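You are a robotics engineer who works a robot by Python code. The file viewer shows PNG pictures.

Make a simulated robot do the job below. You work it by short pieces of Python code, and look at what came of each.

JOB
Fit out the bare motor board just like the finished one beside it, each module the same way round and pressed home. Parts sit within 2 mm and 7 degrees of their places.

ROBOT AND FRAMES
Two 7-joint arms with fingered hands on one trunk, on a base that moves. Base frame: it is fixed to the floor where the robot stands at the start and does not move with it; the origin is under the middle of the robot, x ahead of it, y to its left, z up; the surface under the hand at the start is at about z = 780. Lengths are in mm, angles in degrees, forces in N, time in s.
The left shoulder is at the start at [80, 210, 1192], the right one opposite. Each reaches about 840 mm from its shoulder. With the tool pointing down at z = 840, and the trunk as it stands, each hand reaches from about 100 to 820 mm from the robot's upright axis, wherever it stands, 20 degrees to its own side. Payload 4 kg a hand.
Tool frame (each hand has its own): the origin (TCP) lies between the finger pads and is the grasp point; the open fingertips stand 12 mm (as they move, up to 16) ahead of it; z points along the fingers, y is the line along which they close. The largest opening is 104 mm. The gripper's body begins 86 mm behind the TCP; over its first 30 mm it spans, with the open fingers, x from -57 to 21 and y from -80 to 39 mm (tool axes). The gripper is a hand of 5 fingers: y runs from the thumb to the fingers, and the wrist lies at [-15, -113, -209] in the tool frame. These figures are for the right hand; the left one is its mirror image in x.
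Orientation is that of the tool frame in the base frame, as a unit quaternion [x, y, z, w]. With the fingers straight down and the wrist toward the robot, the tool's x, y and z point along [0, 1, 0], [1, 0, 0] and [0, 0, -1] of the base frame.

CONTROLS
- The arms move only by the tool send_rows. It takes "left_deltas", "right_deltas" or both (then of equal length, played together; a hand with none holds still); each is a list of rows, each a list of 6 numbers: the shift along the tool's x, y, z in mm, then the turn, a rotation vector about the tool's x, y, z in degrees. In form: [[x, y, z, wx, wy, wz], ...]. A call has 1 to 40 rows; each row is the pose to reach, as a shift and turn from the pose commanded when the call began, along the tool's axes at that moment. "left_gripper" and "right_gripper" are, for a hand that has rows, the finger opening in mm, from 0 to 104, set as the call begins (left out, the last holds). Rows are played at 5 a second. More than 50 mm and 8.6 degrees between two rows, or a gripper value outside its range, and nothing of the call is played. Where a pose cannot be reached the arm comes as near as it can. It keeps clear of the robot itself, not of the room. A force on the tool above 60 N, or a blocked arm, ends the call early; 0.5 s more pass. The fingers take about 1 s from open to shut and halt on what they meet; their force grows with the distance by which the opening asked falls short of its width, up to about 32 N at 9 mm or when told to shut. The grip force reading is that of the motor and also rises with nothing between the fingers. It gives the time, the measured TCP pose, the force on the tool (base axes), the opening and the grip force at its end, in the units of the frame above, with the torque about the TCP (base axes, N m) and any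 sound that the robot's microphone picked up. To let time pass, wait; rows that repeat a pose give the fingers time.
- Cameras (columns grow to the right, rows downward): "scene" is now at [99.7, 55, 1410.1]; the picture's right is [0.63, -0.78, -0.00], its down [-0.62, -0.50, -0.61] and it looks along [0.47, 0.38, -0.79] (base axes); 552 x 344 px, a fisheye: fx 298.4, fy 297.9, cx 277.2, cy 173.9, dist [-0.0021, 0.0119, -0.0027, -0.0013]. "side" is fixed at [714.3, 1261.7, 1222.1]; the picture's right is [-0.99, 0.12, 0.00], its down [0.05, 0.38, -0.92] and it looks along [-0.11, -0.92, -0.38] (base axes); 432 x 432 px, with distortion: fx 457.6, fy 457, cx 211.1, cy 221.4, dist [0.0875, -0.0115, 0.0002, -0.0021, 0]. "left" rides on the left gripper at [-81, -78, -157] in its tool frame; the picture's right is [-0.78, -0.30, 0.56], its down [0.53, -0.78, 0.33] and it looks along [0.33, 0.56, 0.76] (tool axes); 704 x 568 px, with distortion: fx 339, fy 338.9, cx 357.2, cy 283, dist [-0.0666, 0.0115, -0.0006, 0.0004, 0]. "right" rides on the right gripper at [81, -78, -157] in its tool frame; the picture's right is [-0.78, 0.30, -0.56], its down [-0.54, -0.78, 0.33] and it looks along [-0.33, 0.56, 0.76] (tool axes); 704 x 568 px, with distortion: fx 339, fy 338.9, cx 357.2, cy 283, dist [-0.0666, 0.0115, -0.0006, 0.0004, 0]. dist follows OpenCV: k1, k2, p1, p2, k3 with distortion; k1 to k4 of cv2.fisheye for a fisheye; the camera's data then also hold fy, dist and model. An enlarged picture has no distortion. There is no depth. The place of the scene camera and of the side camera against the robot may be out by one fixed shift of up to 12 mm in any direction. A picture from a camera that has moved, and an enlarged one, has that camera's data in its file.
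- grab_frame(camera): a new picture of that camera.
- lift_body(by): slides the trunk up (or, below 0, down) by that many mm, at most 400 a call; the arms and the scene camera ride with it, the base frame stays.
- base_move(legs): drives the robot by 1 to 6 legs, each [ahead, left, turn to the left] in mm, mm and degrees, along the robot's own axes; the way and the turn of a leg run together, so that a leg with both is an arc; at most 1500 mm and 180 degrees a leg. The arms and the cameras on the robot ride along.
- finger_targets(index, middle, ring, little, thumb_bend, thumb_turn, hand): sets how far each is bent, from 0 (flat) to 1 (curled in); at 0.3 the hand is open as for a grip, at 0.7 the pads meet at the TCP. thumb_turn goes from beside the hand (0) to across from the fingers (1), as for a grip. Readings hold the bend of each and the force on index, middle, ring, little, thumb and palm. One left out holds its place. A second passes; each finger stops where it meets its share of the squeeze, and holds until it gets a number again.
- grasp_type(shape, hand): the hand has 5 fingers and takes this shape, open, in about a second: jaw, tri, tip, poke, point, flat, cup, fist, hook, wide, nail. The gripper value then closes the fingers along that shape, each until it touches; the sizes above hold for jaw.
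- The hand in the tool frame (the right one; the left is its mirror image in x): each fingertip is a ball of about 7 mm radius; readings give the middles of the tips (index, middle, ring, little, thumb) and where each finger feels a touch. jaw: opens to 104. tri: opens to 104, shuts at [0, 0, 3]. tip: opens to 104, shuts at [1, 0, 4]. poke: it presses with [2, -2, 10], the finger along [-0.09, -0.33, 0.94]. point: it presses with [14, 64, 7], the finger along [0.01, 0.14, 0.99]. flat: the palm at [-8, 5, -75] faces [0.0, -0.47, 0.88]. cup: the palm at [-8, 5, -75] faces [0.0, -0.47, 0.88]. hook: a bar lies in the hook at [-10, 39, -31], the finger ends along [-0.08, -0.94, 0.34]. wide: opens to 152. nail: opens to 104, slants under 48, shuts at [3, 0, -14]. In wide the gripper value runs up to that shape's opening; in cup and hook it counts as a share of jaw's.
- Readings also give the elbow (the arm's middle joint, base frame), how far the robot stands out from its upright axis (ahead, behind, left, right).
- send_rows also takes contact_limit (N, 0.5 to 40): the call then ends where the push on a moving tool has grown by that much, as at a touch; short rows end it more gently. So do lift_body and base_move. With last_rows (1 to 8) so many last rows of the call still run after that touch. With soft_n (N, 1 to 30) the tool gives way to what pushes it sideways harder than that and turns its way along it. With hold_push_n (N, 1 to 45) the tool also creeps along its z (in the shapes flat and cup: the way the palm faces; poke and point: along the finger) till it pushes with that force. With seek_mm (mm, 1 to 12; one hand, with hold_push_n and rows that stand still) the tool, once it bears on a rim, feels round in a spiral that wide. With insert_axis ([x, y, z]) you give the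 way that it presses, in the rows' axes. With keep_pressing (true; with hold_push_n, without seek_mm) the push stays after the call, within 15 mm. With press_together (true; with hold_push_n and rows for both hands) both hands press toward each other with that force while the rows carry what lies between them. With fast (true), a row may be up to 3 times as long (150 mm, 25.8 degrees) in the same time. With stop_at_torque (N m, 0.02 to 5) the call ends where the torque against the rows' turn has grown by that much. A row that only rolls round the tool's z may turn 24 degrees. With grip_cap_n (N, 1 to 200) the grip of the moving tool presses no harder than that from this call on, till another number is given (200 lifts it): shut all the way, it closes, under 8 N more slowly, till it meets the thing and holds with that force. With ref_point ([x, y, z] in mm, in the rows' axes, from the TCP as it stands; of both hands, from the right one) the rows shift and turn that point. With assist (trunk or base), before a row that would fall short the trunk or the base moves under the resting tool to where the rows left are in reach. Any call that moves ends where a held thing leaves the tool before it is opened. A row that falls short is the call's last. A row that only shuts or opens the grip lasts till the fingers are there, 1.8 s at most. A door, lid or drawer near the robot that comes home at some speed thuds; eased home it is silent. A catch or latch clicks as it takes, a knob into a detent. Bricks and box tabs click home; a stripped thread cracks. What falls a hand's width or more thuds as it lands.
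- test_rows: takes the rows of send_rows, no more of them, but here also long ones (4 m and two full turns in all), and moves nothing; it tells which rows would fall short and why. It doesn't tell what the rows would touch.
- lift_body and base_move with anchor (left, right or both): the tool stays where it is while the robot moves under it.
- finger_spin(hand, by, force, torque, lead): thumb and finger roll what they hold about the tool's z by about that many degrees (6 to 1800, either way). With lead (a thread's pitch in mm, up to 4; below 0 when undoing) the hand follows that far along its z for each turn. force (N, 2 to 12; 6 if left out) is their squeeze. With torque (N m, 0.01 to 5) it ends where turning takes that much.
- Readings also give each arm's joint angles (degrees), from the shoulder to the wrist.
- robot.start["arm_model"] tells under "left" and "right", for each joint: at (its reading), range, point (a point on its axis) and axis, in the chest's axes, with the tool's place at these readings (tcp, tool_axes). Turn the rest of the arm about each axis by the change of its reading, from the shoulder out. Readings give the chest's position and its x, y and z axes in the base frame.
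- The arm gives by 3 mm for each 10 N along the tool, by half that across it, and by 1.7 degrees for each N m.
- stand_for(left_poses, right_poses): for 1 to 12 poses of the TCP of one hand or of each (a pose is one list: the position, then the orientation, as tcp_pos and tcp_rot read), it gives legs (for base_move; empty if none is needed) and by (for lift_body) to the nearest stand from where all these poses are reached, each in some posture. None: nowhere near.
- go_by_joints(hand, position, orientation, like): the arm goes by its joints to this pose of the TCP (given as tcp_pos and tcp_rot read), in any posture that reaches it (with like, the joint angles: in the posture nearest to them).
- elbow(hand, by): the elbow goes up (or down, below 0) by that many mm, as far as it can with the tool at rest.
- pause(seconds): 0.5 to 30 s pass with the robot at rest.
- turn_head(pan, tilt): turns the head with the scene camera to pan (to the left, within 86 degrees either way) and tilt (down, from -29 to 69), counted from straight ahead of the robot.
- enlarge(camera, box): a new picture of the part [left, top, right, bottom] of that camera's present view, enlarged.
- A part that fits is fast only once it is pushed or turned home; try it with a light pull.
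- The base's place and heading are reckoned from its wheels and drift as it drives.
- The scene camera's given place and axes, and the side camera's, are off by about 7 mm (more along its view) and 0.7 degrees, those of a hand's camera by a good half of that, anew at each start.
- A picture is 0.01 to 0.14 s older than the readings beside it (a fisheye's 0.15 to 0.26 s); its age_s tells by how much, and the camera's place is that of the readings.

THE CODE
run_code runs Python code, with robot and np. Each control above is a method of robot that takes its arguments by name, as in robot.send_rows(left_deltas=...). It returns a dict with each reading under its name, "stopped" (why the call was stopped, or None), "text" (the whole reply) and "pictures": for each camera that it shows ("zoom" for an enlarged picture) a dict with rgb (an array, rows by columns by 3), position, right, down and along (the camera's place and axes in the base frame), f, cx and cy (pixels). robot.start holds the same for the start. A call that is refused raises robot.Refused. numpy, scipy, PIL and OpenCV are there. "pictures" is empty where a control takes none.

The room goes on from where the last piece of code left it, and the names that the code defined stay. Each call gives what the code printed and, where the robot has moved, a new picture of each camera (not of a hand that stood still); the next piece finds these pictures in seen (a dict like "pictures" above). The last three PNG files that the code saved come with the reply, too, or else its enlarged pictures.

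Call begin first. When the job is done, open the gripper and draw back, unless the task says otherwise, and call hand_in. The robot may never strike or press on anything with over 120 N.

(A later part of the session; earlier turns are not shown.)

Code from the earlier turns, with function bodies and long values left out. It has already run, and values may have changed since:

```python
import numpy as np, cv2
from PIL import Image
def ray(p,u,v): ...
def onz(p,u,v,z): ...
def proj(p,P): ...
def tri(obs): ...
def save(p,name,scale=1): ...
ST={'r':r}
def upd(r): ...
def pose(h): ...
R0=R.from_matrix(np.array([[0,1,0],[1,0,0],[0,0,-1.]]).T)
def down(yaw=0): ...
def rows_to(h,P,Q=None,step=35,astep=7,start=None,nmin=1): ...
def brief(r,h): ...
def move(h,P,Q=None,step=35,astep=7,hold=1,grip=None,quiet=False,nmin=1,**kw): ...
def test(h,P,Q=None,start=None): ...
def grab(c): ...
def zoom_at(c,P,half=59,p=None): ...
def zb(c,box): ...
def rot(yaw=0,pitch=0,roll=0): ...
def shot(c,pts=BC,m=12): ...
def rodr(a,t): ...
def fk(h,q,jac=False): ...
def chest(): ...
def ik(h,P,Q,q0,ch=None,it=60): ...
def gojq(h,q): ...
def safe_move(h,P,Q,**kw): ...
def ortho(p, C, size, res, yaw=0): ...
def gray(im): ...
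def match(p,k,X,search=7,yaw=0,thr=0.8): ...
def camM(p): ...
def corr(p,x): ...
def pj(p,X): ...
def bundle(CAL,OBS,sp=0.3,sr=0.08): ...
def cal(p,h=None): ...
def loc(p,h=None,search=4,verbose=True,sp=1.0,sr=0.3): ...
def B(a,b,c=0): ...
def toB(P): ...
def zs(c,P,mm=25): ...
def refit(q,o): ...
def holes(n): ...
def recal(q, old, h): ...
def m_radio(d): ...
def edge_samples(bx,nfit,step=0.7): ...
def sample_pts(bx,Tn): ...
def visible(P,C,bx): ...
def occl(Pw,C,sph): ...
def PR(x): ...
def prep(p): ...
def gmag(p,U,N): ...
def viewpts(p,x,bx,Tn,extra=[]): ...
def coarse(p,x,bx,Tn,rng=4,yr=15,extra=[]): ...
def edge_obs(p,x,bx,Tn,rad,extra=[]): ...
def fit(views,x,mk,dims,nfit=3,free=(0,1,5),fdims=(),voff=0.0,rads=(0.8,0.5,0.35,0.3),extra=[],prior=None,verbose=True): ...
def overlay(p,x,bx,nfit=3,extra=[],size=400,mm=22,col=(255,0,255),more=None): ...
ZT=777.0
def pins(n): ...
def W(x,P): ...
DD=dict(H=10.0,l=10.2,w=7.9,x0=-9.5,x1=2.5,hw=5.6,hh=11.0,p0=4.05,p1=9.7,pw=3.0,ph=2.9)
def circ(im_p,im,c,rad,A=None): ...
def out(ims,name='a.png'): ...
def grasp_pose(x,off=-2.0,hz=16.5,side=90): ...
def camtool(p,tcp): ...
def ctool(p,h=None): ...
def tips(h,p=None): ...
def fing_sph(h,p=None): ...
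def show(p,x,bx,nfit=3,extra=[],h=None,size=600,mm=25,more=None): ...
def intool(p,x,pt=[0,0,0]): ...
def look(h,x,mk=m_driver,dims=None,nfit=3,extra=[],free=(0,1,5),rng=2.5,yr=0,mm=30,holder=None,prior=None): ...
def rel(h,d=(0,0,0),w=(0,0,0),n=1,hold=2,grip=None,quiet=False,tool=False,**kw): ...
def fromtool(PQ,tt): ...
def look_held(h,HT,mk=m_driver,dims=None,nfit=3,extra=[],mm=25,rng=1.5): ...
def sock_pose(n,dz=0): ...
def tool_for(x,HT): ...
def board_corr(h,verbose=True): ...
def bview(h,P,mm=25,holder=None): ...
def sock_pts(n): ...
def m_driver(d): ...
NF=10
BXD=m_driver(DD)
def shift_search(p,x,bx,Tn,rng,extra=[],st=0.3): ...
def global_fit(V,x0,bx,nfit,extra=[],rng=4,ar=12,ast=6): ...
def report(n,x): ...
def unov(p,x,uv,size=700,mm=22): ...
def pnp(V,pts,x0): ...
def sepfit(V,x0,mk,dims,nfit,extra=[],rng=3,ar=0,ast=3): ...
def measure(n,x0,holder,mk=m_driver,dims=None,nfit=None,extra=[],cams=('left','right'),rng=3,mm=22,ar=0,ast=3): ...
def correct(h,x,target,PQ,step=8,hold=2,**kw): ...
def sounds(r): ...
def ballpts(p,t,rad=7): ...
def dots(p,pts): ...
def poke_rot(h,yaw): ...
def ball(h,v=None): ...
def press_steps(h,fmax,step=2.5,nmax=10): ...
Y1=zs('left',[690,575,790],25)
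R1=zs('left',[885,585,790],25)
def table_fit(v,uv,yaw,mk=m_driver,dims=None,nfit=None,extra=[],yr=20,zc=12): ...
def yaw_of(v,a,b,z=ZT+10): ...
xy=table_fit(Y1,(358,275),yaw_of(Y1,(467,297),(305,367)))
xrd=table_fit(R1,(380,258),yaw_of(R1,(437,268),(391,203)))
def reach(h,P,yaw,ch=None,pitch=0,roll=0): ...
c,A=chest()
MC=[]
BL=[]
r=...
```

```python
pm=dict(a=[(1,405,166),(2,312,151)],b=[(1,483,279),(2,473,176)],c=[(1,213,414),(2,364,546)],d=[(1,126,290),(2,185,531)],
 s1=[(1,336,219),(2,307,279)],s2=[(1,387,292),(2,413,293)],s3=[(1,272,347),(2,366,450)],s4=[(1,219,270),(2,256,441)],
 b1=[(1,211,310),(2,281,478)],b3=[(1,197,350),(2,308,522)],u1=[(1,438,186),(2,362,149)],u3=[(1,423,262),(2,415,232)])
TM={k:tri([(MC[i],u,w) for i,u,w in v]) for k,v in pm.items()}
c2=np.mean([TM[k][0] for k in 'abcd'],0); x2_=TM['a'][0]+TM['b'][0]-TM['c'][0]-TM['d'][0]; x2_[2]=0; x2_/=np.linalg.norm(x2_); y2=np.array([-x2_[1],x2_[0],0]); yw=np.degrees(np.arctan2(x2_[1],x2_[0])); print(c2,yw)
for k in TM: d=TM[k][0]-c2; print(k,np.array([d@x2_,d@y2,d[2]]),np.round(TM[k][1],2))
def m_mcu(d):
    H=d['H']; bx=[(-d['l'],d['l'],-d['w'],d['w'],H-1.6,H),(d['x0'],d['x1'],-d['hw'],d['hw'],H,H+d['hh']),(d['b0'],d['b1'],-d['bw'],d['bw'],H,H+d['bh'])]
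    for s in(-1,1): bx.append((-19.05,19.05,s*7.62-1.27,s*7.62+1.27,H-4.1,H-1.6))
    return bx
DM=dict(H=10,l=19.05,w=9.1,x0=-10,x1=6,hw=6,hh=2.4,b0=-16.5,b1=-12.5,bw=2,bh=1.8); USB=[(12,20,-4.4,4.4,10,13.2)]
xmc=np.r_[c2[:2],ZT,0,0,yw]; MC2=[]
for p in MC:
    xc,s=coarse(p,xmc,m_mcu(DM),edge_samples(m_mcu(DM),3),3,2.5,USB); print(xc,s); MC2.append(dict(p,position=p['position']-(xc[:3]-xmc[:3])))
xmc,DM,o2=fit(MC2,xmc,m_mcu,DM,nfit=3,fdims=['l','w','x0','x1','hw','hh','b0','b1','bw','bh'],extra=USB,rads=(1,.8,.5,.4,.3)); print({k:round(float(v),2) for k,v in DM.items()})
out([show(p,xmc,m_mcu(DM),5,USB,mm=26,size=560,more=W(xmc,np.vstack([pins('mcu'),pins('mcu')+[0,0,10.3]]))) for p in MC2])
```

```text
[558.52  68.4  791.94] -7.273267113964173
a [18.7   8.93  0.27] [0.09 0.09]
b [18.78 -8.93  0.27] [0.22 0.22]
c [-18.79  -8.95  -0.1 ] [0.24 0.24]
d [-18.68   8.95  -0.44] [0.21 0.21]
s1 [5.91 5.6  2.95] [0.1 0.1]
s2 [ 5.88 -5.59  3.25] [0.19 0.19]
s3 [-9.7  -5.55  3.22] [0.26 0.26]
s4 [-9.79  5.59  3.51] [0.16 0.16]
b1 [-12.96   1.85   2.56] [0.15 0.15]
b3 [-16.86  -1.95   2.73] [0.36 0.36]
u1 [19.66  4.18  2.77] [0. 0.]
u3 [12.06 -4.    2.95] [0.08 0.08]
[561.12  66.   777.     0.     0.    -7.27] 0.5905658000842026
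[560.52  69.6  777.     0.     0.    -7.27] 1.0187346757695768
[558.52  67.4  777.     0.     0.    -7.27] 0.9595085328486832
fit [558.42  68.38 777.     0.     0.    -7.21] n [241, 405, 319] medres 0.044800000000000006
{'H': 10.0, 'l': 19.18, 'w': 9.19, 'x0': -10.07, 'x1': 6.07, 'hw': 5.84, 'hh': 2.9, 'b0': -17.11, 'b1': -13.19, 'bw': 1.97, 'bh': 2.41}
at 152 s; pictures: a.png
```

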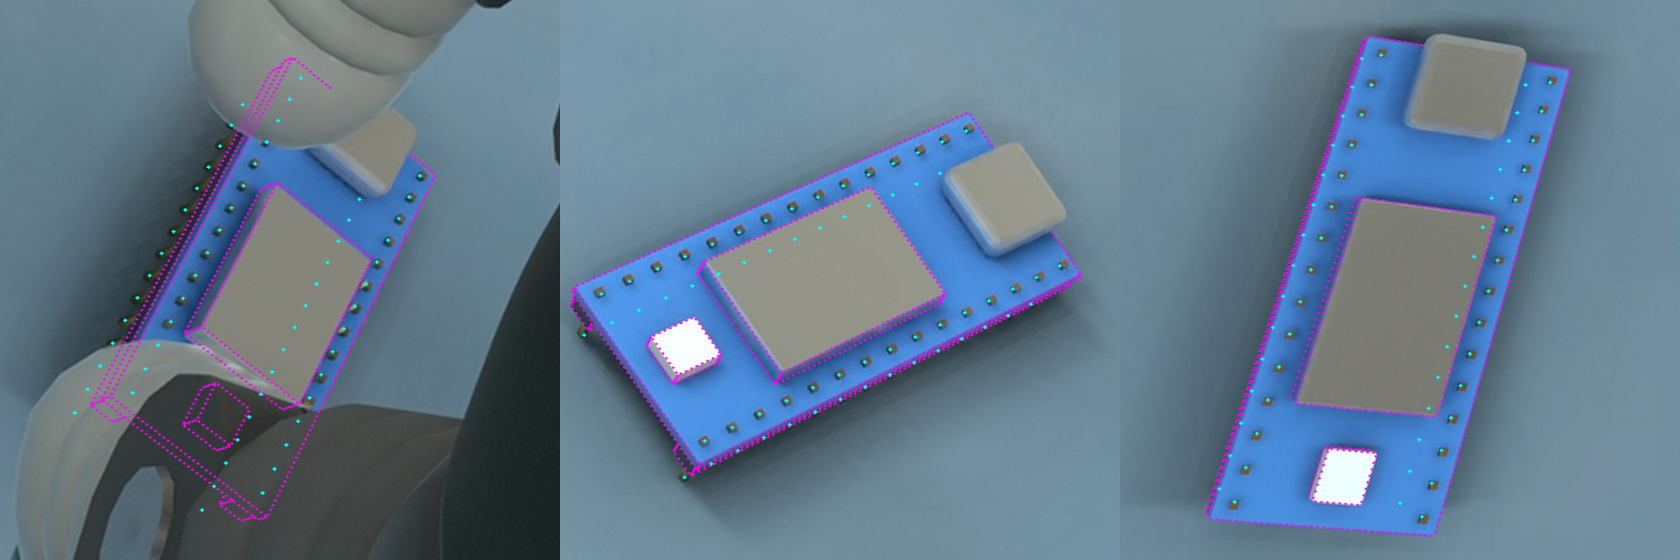

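```python
DM.update(l=19.1,w=9.15,x0=-10,x1=6,hw=5.8,hh=2.9,b0=-17,b1=-13,bw=2,bh=2.3); BXM=m_mcu(DM)
q=np.array(ST['r']['right_joint angles'])
for P,yaw in(([600,40,860],-50),([570,60,850],-75),([560,68,840],-97),([560,68,790],-97),([540,200,880],-70),([510,400,880],-30),([489,592,860],4.7),([489,592,820],4.7)):
    q,e,mg,el=ik('right',P,rot(yaw),q); print(P,yaw,q.round(),round(e),round(mg),el.round())
test('right',[560,68,850],rot(-97.2))
```

```text
[600, 40, 860] -50 [ 53.  72. -94.  82.  35. -80.  86.] 0 35 [ 268.  -51. 1095.]
[570, 60, 850] -75 [  45.   78. -102.   80.   47.  -92.  117.] 0 23 [ 309.  -31. 1129.]
[560, 68, 840] -97 [  36.   82. -108.   70.   62.  -97.  136.] 0 18 [ 342.   -1. 1148.]
[560, 68, 790] -97 [  36.   70. -102.   65.   49.  -97.  134.] 0 18 [ 332.    8. 1090.]
[540, 200, 880] -70 [  26.   90. -110.   88.   64.  -96.  136.] 0 19 [ 374.   42. 1191.]
[510, 400, 880] -30 [   3.   86. -106.   89.   53.  -93.  121.] 0 22 [ 410.  154. 1170.]
[489, 592, 860] 4.7 [-20.  74. -91.  67.  38. -80.  90.] 0 35 [ 389.  269. 1103.]
[489, 592, 820] 4.7 [-21.  65. -86.  63.  29. -78.  87.] 0 37 [ 372.  269. 1061.]
every row is in reach
right fingertips at the last pose, as now bent (base frame): [[559.0, 53.0, 846.0], [552.0, 71.0, 897.0], [536.0, 77.0, 906.0], [525.0, 79.0, 912.0], [562.0, 83.0, 847.0]]
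at 152 s; pictures: scene, side
```

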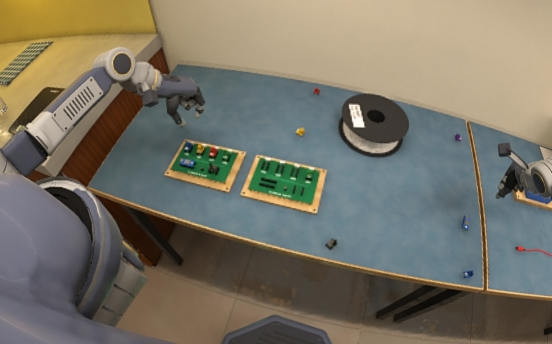

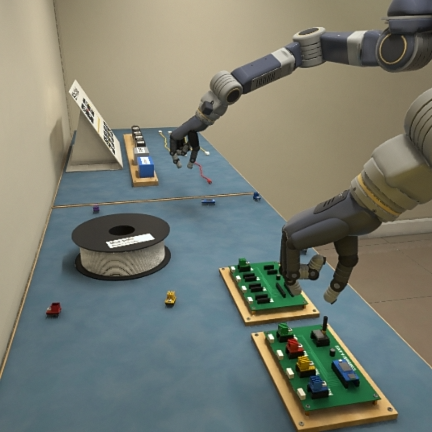

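```python
Qm=rot(xmc[5]-90)
r=safe_move('right',[560,68,850],Qm,grip=32,hold=1)
r=safe_move('right',[559.5,68,815],Qm,hold=2,step=15); print(r['right_joint angles'],r['right_fingertips'])
def look(h,x,mk=m_driver,dims=None,nfit=None,extra=[],free=(0,1,5),rng=3,yr=0,mm=30,holder=None,prior=None):
    dims=dims or DD; bx=mk(dims); nfit=nfit or NF
    v=zs(h,W(x,[0,0,10]),mm); v['sph']=fing_sph(holder or h,v)
    xc,s=coarse(v,x,bx,edge_samples(bx,nfit,1.0),rng,yr,extra); x1,_,_=fit([v],xc,mk,dims,nfit=nfit,extra=extra,free=free,prior=prior,rads=(0.6,0.4,0.3,0.3))
    return v,x1
v,x1=look('right',np.r_[559.5,68,xmc[2:]],m_mcu,DM,5,USB,rng=4,mm=34)
x1z,_,_=fit([v],x1,m_mcu,DM,nfit=5,extra=USB,free=(0,1,2,5),rads=(0.4,0.3,0.3))
print(intool(v,x1,[0,0,8.7])[0],intool(v,x1z,[0,0,8.7])[0],ctool(v)[0])
out([show(v,x1,BXM,5,USB,h='right',mm=34,size=700)])
```

```text
right t 154.8 pos [559.5  66.7 848.8] ypr [-97.11  -0.21  -0.36] F [0.7, 0.8, 0.5] w 32.2 gf 0.0 stop None
right t 155.9 pos [561.6  69.8 816.4] ypr [-97.11   0.23   0.01] F [0.3, 0.1, 0.3] w 32.2 gf 0.1 stop None
[36.4, 74.4, -102.3, 67.6, 52.9, -98.6, 134.0] [[-0.2, 23.2, 4.4], [-8.6, -3.3, -47.8], [-24.7, -7.0, -56.2], [-36.7, -7.4, -62.6], [0.6, -23.8, 3.5]]
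fit [556.04  65.18 777.     0.     0.    -7.01] n [408] medres 0.0792
fit [557.62  66.32 780.02   0.     0.    -7.24] n [414] medres 0.045599999999999995
[-4.62  3.97 30.49] [-3.19  2.65 27.47] [561.16  68.49 816.19]
at 156 s; pictures: scene, right, side, a.png
```

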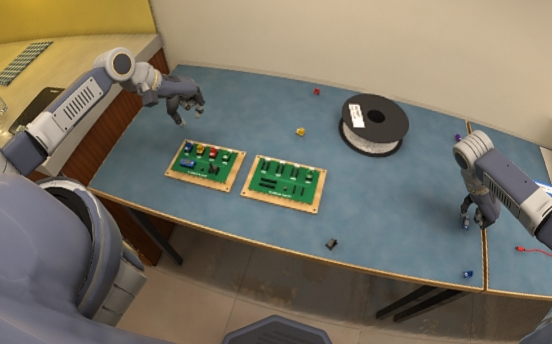

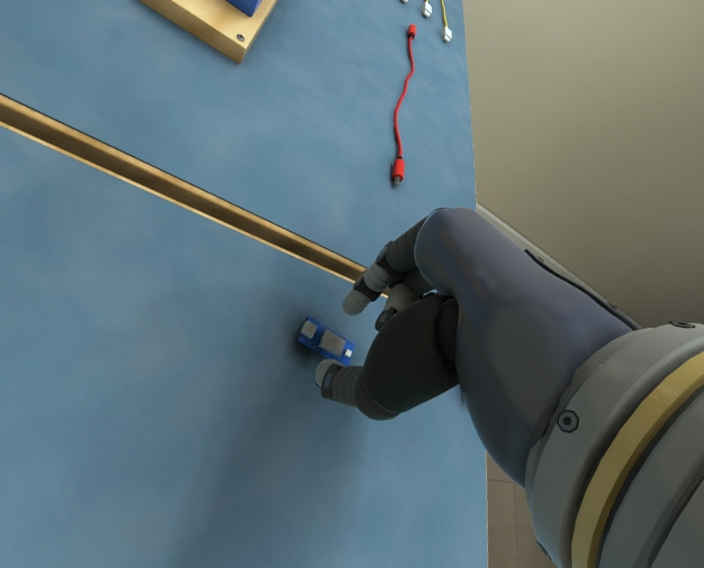

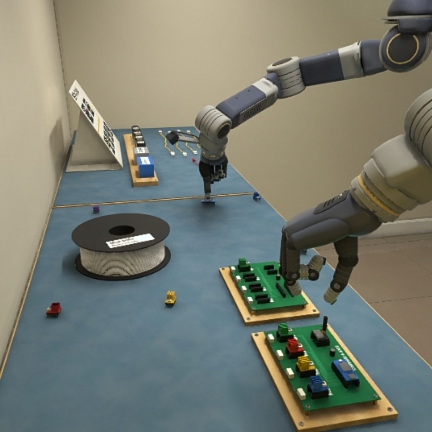

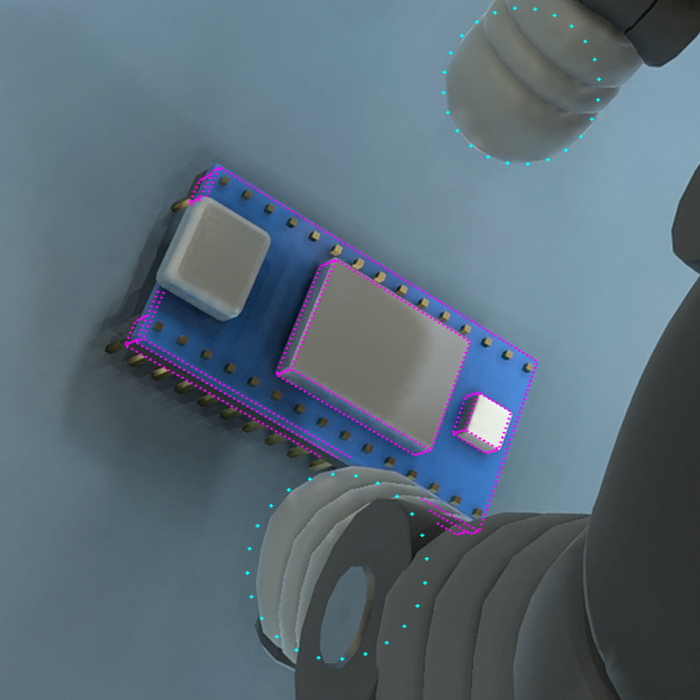

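```python
d=intool(v,x1z,[0,0,8.7])[0]-[0.2,-0.3,4.0]
r=rel('right',d-[0,0,8],tool=True,n=3)
v,x1=look('right',x1z,m_mcu,DM,5,USB,rng=4,mm=34,free=(0,1,2,5))
print(intool(v,x1,[0,0,8.7])[0],intool(v,x1)[1].as_euler('xyz',degrees=True),ctool(v)[0])
vs=zb('side',[172,166,244,238])
out([show(v,x1,BXM,5,USB,h='right',mm=34,size=700),cv2.resize(vs['rgb'],(700,700))])
```

```text
right t 157.0 pos [556.6  67.8 800.9] ypr [-97.11   0.23   0.01] F [0.3, -0.8, -1.0] w 32.2 gf 0.1 stop None
fit [559.13  67.95 780.17   0.     0.    -7.4 ] n [471] medres 0.0472
[ 1.5 -0.2 11.9] [179.89   0.17   0.19] [557.65  67.91 800.78]
at 157 s; pictures: scene, right, side, a.png
```

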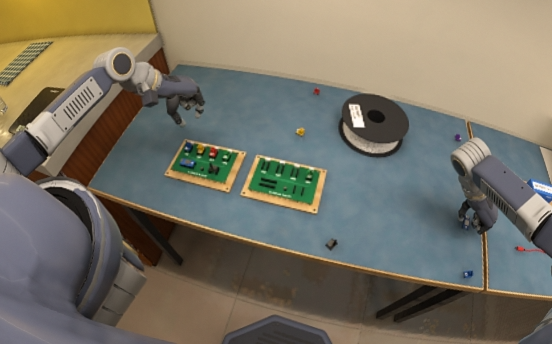

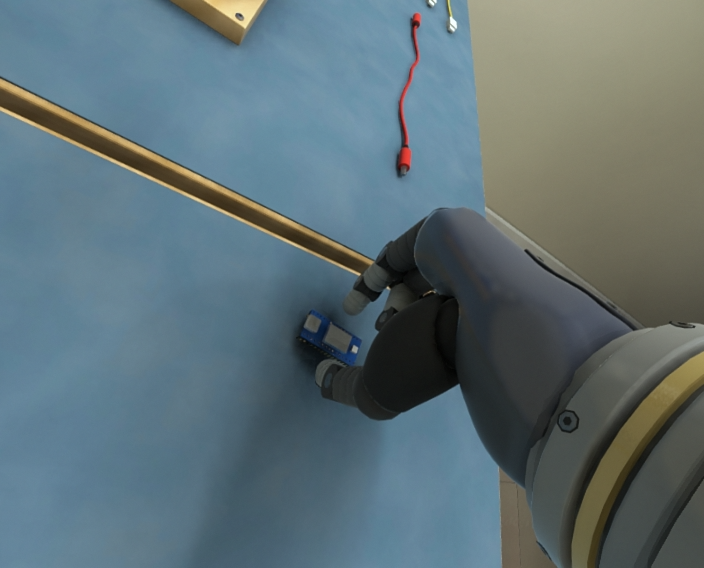

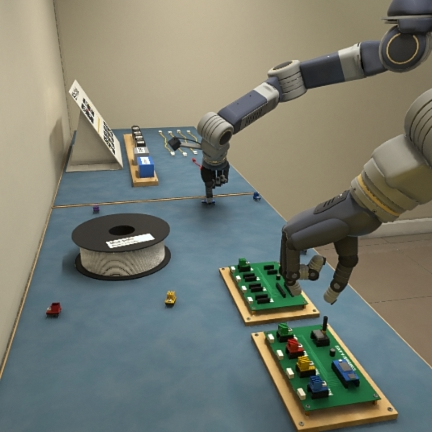

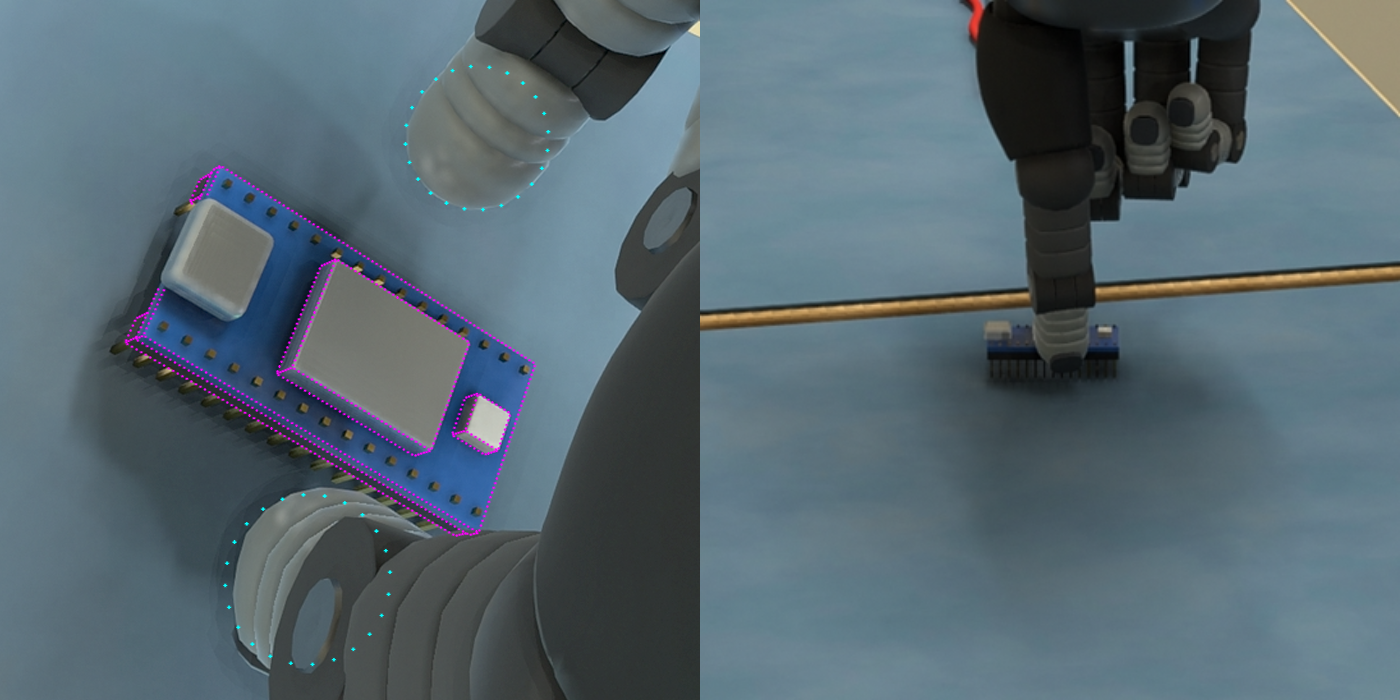

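```python
r=rel('right',[1.7,0.1,4],tool=True,n=2)
r=rel('right',[0,0,9],tool=True,n=12,hold=0,contact_limit=2.0); print(r.get('right_touch'),r['right_finger forces'],r['right_fingertips'])
v,x1=look('right',x1,m_mcu,DM,5,USB,rng=3,mm=34,free=(0,1,2,5))
print(intool(v,x1,[0,0,8.7])[0],intool(v,x1)[1].as_euler('xyz',degrees=True),ctool(v)[0])
vs=zb('side',[172,166,244,238])
out([show(v,x1,BXM,5,USB,h='right',mm=34,size=700),cv2.resize(vs['rgb'],(700,700))])
```

```text
right t 158.0 pos [558.3  67.6 796. ] ypr [-97.11   0.23   0.01] F [-0.2, -0.2, 0.7] w 32.2 gf 0.2 stop None
right t 160.1 pos [557.8  64.5 791.8] ypr [-97.11   0.24  -0.1 ] F [1.0, 0.0, 1.4] w 33.0 gf 0.0 stop stopped in row 8 (right hand): the force on the tool changed by as much as was asked; the commanded pose now lies on the row's line, as far along as the tool got
[[3.1, 24.5, 12.1], None, None, None, None] [1.3, 0.0, 0.0, 0.0, 0.1, 0.0] [[0.5, 21.8, 3.5], [-8.6, -3.3, -47.8], [-24.7, -7.0, -56.2], [-36.7, -7.4, -62.6], [0.6, -23.8, 3.5]]
fit [558.87  67.99 779.12   0.     0.    -7.32] n [467] medres 0.044800000000000006
[ 0.72 -2.49  3.66] [179.94  -0.09   0.29] [557.85  65.61 791.48]
at 160 s; pictures: scene, right, side, a.png
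```

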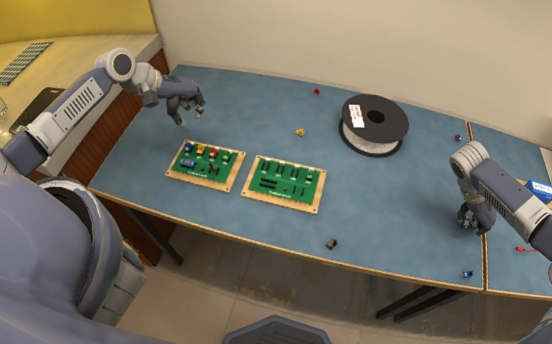

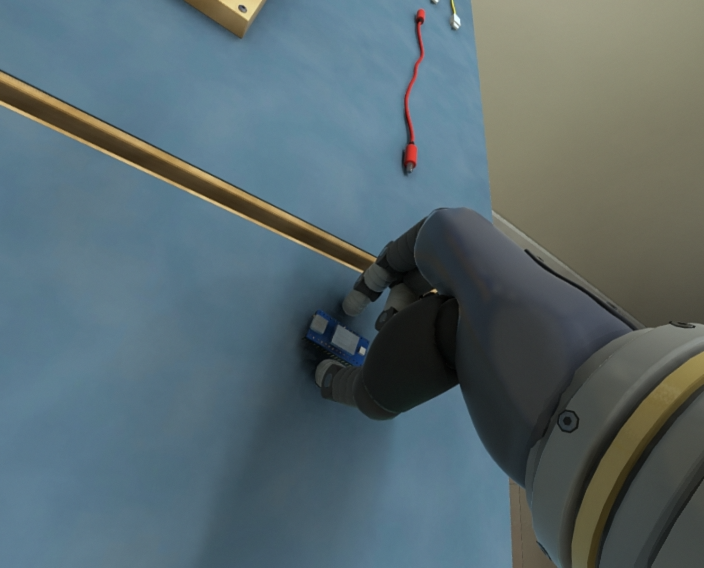

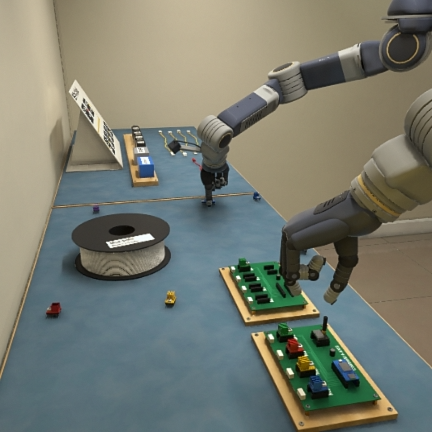

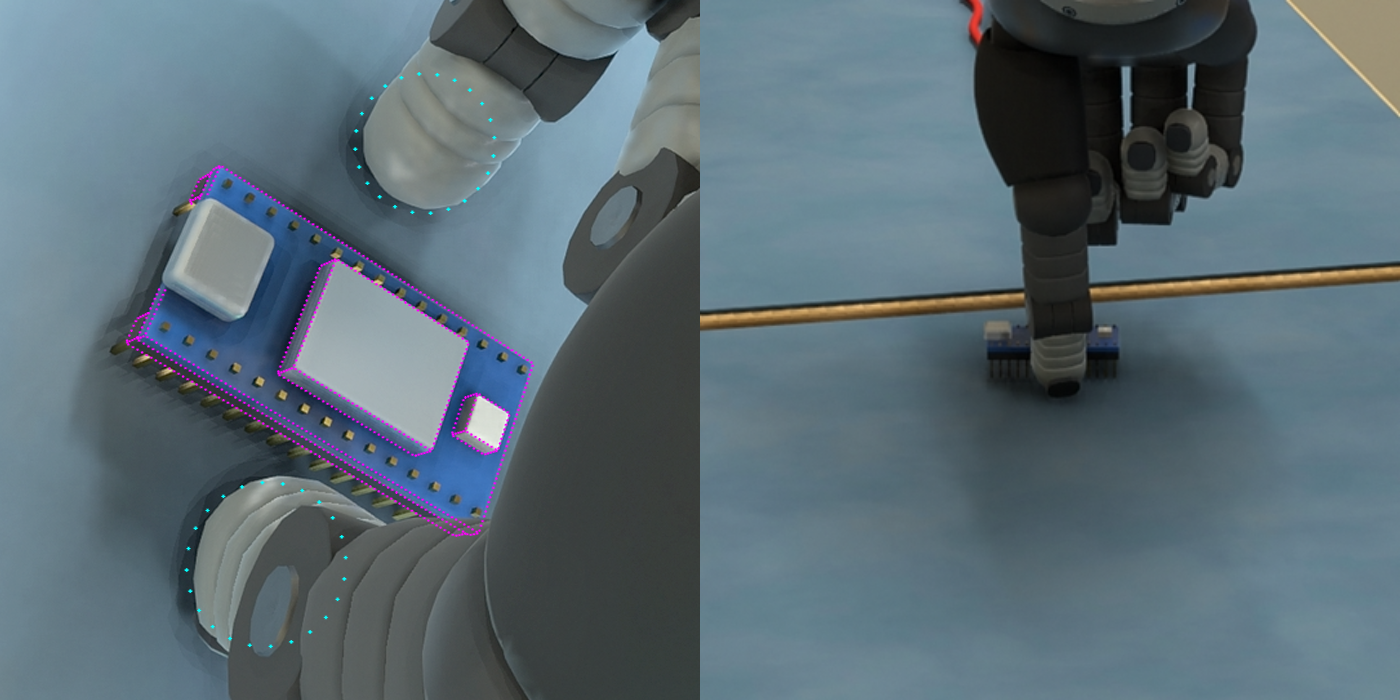

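```python
r=rel('right',[0,0,-1.2],tool=True,hold=1)
r=rel('right',[0.9,-2.1,0],tool=True,hold=2)
v,x1=look('right',x1,m_mcu,DM,5,USB,rng=3,mm=34,free=(0,1,2,5))
d=intool(v,x1,[0,0,8.7])[0]; print(d)
if np.abs(d-[0,-0.3,4.3]).max()<1.3:
    r=rel('right',hold=3,grip=0,grip_cap_n=6); print(r['right_finger forces'],r['right_fingertips'],r.get('right_touch'))
    v,x1=look('right',x1,m_mcu,DM,5,USB,rng=3,mm=34,free=range(6)); print(intool(v,x1,[0,0,8.7])[0])
vs=zb('side',[172,166,244,238])
out([show(v,x1,BXM,5,USB,h='right',mm=34,size=700),cv2.resize(vs['rgb'],(700,700))])
```

```text
right t 160.7 pos [557.1  65.5 793.8] ypr [-97.11   0.23   0.01] F [-0.2, 1.0, 0.2] w 30.8 gf 0.0 stop None
right t 161.3 pos [558.6  68.9 793.2] ypr [-97.11   0.23   0.01] F [-1.0, 0.0, 0.7] w 34.4 gf 0.0 stop None
fit [560.57  67.35 779.36   0.     0.    -7.21] n [473] medres 0.041600000000000005
[-0.05  1.    3.93]
right t 163.4 pos [558.5  68.8 793.1] ypr [-97.11   0.23   0.01] F [-0.1, 0.0, 0.0] w 18.3 gf 6.6 stop None
[4.8, 0.0, 0.1, 0.0, 4.9, 0.1] [[0.4, 13.8, 3.2], [-9.3, -2.8, -53.7], [-25.0, -6.9, -61.7], [-35.9, -8.4, -68.2], [0.3, -15.0, 2.4]] [[0.9, 9.1, 2.8], None, None, None, [-0.4, -8.7, 2.1]]
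fit [560.57  67.96 779.88   1.16   0.58  -6.94] n [341] medres 0.0424
[0.04 0.54 3.41]
at 163 s; pictures: scene, right, side, a.png
```

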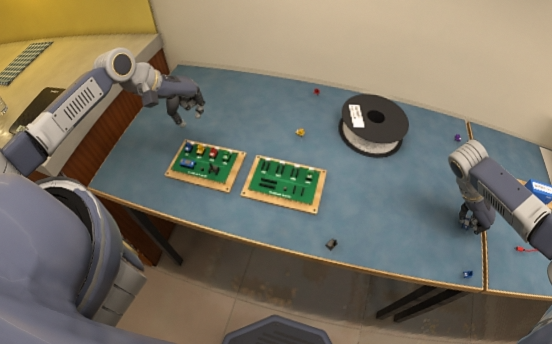

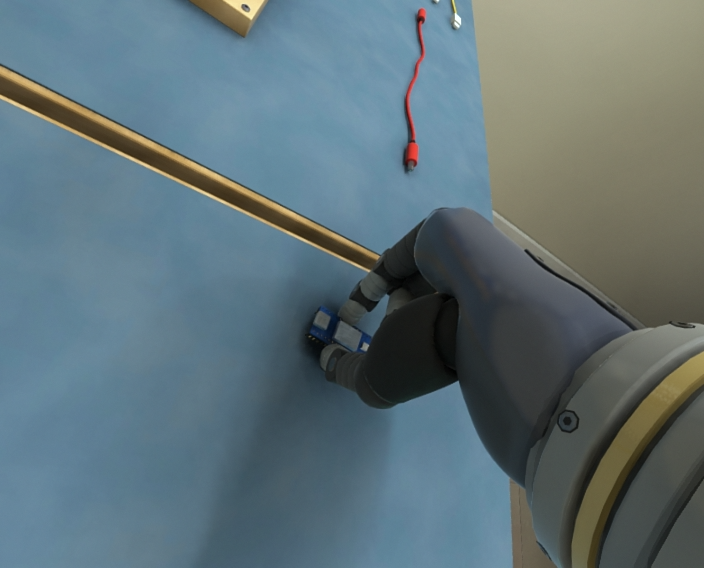

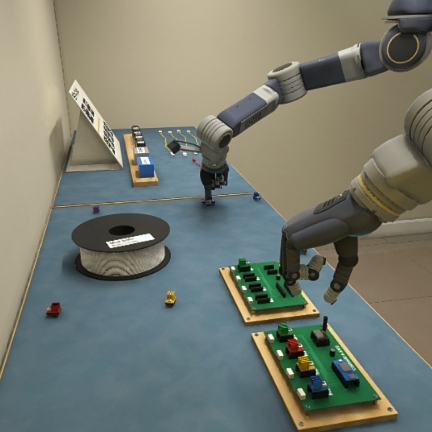

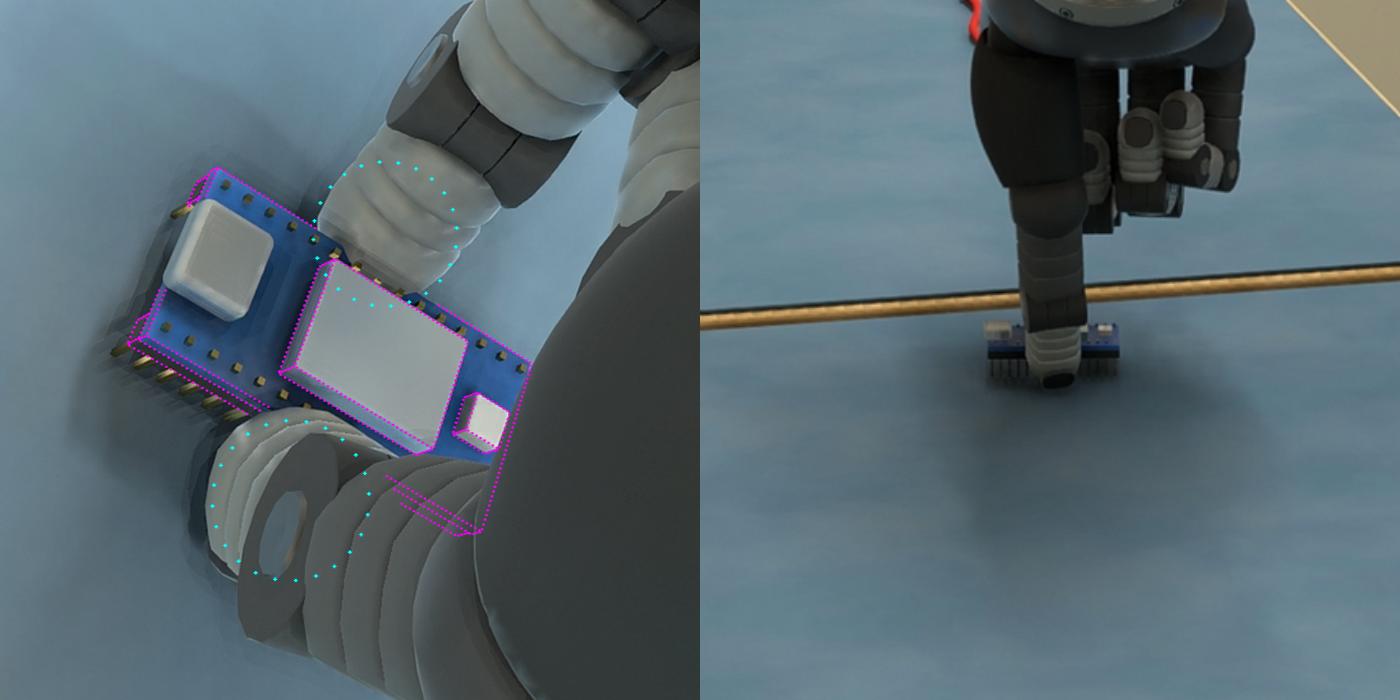

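```python
HT=intool(v,x1)
r=rel('right',[0,0,20],n=4,hold=1); print(r['right_finger forces'],r['right_fingertips'],r.get('right_touch'))
r=upd(robot.pause(seconds=2))
def look_held(h,HT,mk=m_driver,dims=None,nfit=None,extra=[],mm=30,ar=0,ast=4,hide=[]):
    dims=dims or DD; bx=mk(dims); nfit=nfit or NF
    v=zs(h,W(fromtool(pose(h),HT),[0,0,10]),mm); v['sph']=fing_sph(h,v); x=fromtool(ctool(v),HT)
    x,s=global_fit([v],x,bx,nfit,extra,rng=2,ar=ar,ast=ast)
    x1,_,_=fit([v],x,mk,dims,nfit=nfit,extra=extra,free=range(6),prior=(x,np.array([1,1,1,5,5,5])),rads=(0.6,0.4,0.3,0.3))
    H2=intool(v,x1); print('in tool',H2[0],'turned',(H2[1]*HT[1].inv()).as_rotvec(degrees=True))
    return v,x1,H2
# the thumb's base hides part of the view
_fs=fing_sph
def fing_sph(h,p=None):
    P,Q=ctool(p,h) if (p is not None and p.get('hand')==h) else pose(h); s=1 if h=='right' else -1
    return _fs(h,p)+[(P+Q.apply([s*2,-42,-62]),21)]
v,x1,HT=look_held('right',HT,m_mcu,DM,5,USB,mm=34,ar=4)
out([show(v,x1,BXM,5,USB,h='right',mm=34,size=700)])
```

```text
right t 164.7 pos [558.6  67.6 812.6] ypr [-97.11   0.23   0.01] F [-0.6, 0.1, 0.8] w 18.2 gf 6.3 stop None
[4.6, 0.1, 0.0, 0.1, 4.7, 0.0] [[-0.8, 14.4, 2.6], [-9.2, -1.2, -59.5], [-25.0, -4.9, -65.5], [-37.0, -6.1, -71.1], [0.3, -15.0, 2.4]] [[-0.1, 9.0, 2.7], None, None, None, [-0.3, -9.0, 2.6]]
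fit [560.24  67.95 800.87   2.22   0.89  -7.33] n [299] medres 0.04
in tool [ 0.08  0.12 11.66] turned [ 1.06 -0.27  0.31]
at 167 s; pictures: scene, right, side, a.png
```

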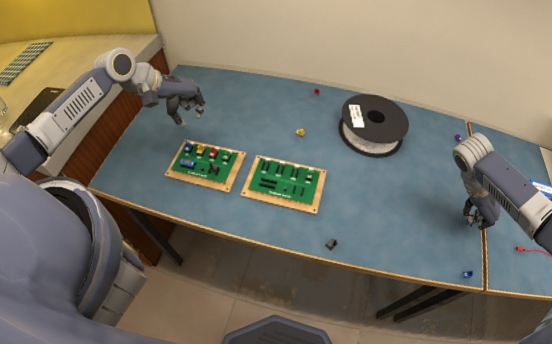

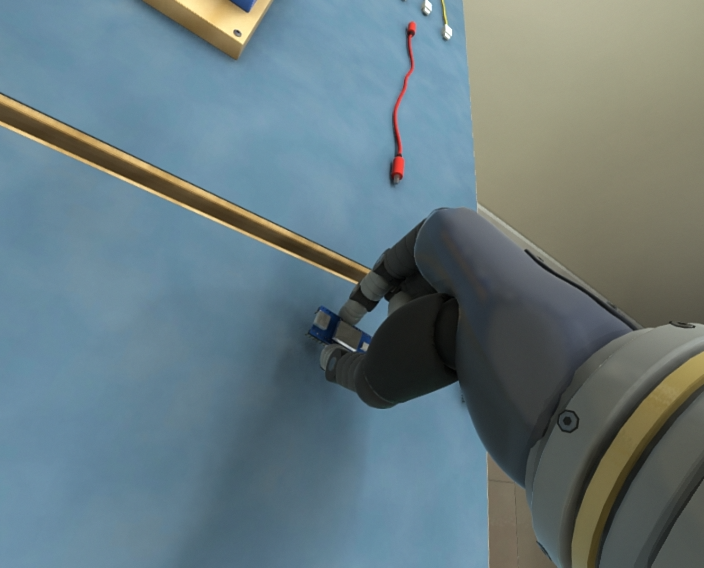

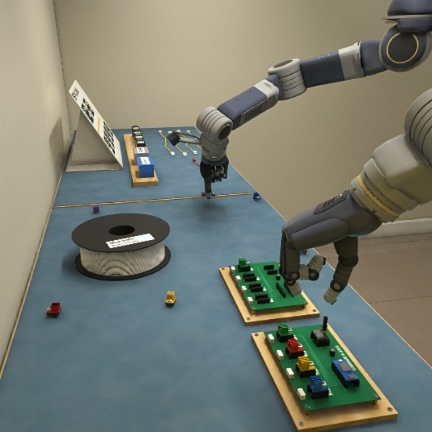

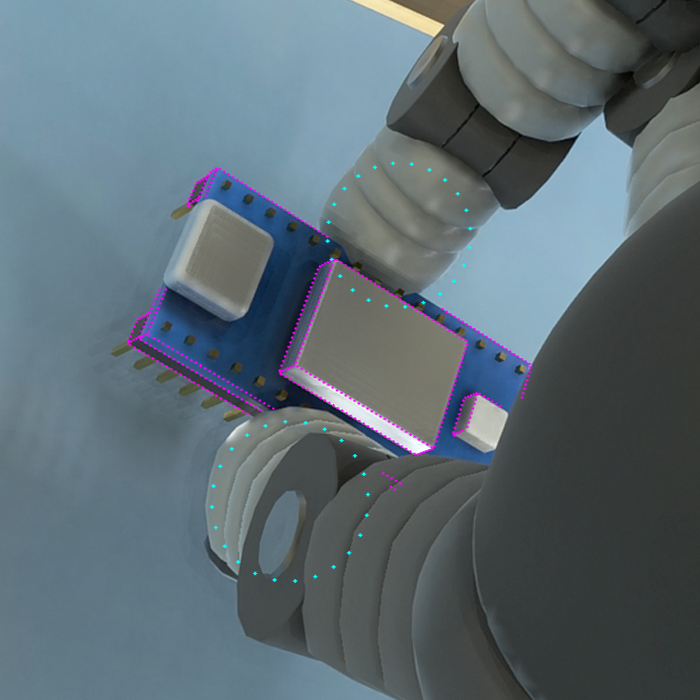

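```python
P,Q=tool_for(sock_pose('mcu',20),HT); print(P,(Q*R0.inv()).as_euler('zyx',degrees=True))
r=safe_move('left',[600,725,885],rot(-80))
r=rel('right',[0,0,60],n=3,hold=0)
r=safe_move('right',[530,250,885],rot(-50),step=25,astep=5,hold=0)
r=safe_move('right',[500,480,885],rot(-10),step=25,astep=5,hold=0)
r=safe_move('right',P+[0,0,35],Q,step=20,astep=5,hold=0)
r=safe_move('right',P,Q,step=10,hold=2); print(r['right_joint angles'],r['right_finger forces'])
v,x1,HT=look_held('right',HT,m_mcu,DM,5,USB,mm=34,ar=4)
xm,V=measure('mcu',x1,'right',m_mcu,DM,5,USB,rng=4,mm=30)
```

```text
[488.03 591.34 840.64] [ 4.98 -2.09  0.98]
left t 169.0 pos [600.2 724.2 885. ] ypr [-80.02  -0.48  -0.19] F [0.3, -0.4, 0.5] w 24.5 gf 0.0 stop None
right t 169.9 pos [558.3  64.7 871.5] ypr [-97.11   0.23   0.01] F [0.1, -0.3, 0.6] w 18.2 gf 5.8 stop None
right t 172.5 pos [532.5 253.3 886.3] ypr [-50.38   0.01   0.36] F [0.2, -0.3, 0.3] w 18.2 gf 5.5 stop None
right t 175.0 pos [497.8 479.7 886.5] ypr [-9.82  0.   -0.  ] F [0.2, -0.2, -0.5] w 18.2 gf 6.3 stop None
right t 177.2 pos [486.3 590.6 876.8] ypr [ 4.96 -2.23  0.91] F [0.1, -0.3, -0.5] w 15.5 gf 6.1 stop None
right t 178.6 pos [487.5 592.6 839.8] ypr [ 4.96 -2.23  0.91] F [-0.6, -0.7, -0.4] w 15.5 gf 6.5 stop None
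[-20.3, 76.8, -102.0, 67.8, 41.0, -74.7, 97.7] [4.8, 0.0, 0.0, 0.1, 4.8, 0.0]
fit [489.64 593.19 825.32   1.43   0.46  94.79] n [307] medres 0.0496
in tool [-0.02  1.17 12.22] turned [ 1.4  -0.37  0.06]
left board ['M1', 'M2', 'AX', 'w2'] dx [-0.07  0.34 -0.38  0.08  0.11 -0.03] res 0.03
right board ['M1', 'Cob', 'AX', 'w3'] dx [ 0.88 -0.7  -0.58  0.09  0.04 -0.02] res 0.06
tri err [0.11 0.11] rot spread [0.4  0.02 0.03]
offset (a,b,z) [ 1.69  1.7  17.98] rot [-0.28  1.26  0.1 ]
at 179 s; pictures: scene, right, left, side, a.png
```

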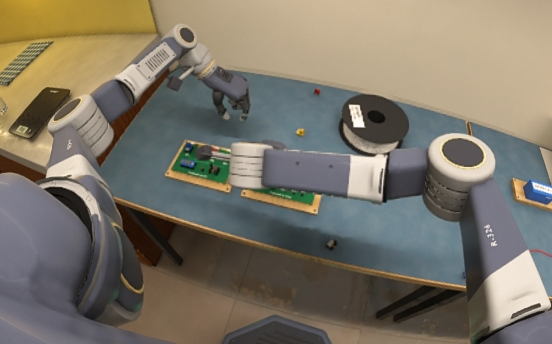

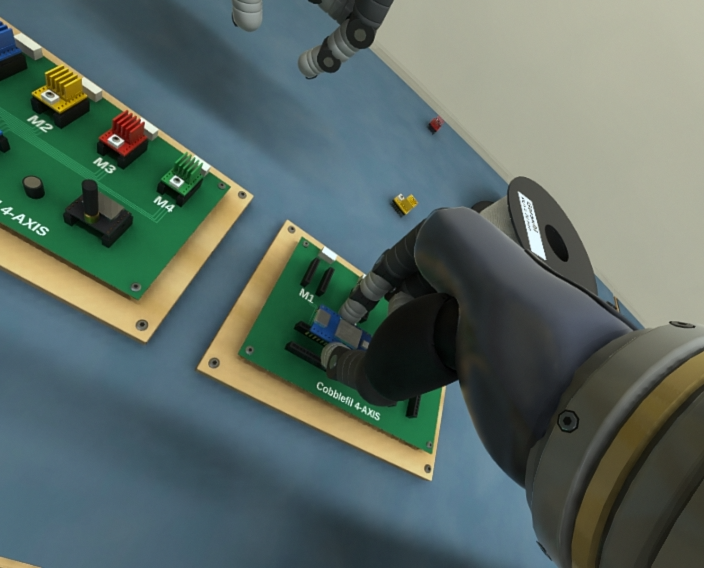

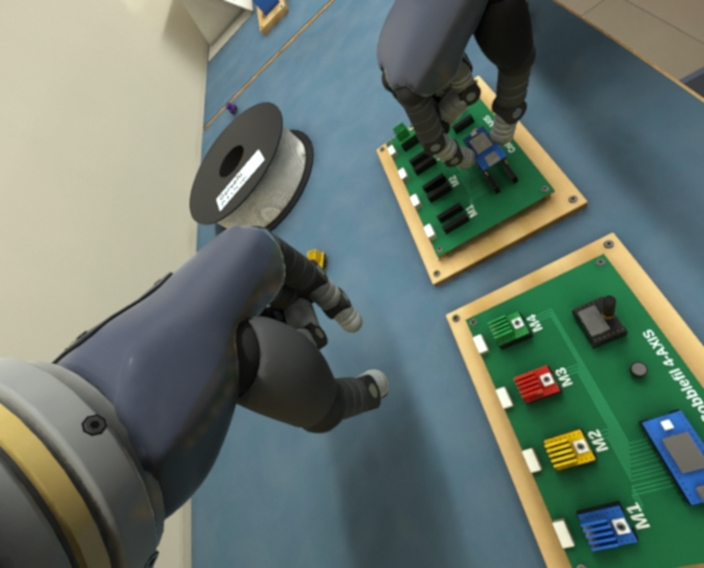

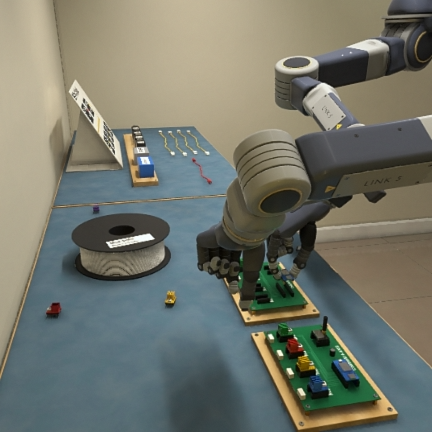

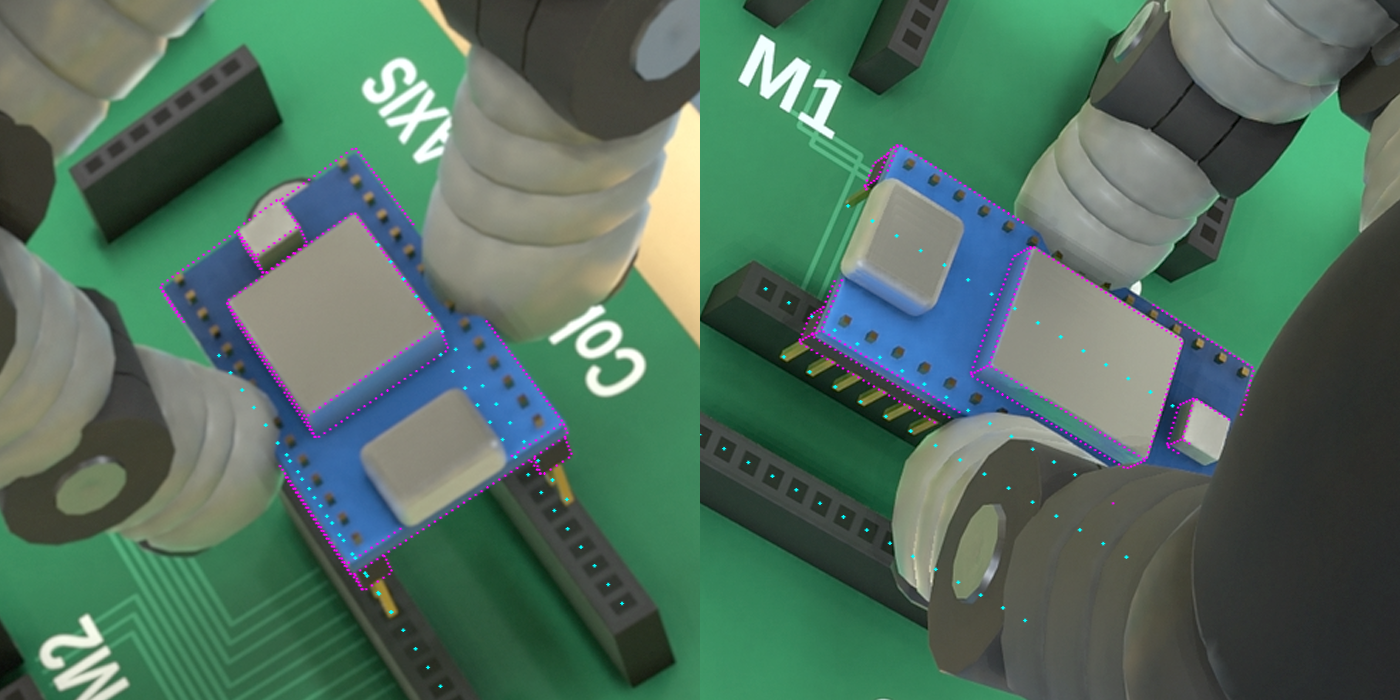

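```python
def meas_m(x0,**kw): return measure('mcu',x0,'right',m_mcu,DM,5,USB,mm=30,**kw)
r=correct('right',xm,sock_pose('mcu',5),ctool(V[1]),step=5,hold=3)
xm,V=meas_m(sock_pose('mcu',5),rng=2.5)
r=correct('right',xm,sock_pose('mcu',1.5),ctool(V[1]),step=2,hold=3)
xm,V=meas_m(sock_pose('mcu',1.5),rng=2)
```

```text
right t 179.9 pos [486.8 589.3 825.6] ypr [ 5.05 -2.96  1.02] F [0.0, -0.1, -0.3] w 15.5 gf 5.9 stop None
left board ['M1', 'M2', 'AX', 'w2'] dx [-0.01  0.36 -0.28  0.09  0.09 -0.05] res 0.03
right board ['M1', 'Cob', 'w3'] dx [ 0.38  0.18 -0.14 -0.07 -0.   -0.07] res 0.02
tri err [0.13 0.13] rot spread [ 0.43  0.33 -0.04]
offset (a,b,z) [ 0.19 -0.63  4.68] rot [-0.06  0.13  0.11]
right t 181.0 pos [488.4 589.8 824.1] ypr [ 5.06 -3.44  1.21] F [-0.3, 0.7, 0.0] w 15.5 gf 6.3 stop None
left board ['M1', 'M2', 'AX', 'w2'] dx [ 0.07  0.38 -0.26  0.1   0.09 -0.06] res 0.05
right board ['M1', 'w3'] dx [-0.39 -0.45 -0.44  0.04 -0.05 -0.03] res 0.01
tri err [0.06 0.06] rot spread [0.44 0.1  0.  ]
offset (a,b,z) [ 0.48 -0.19  1.37] rot [-0.05  0.12  0.13]
at 181 s; pictures: scene, right, side, a.png
```

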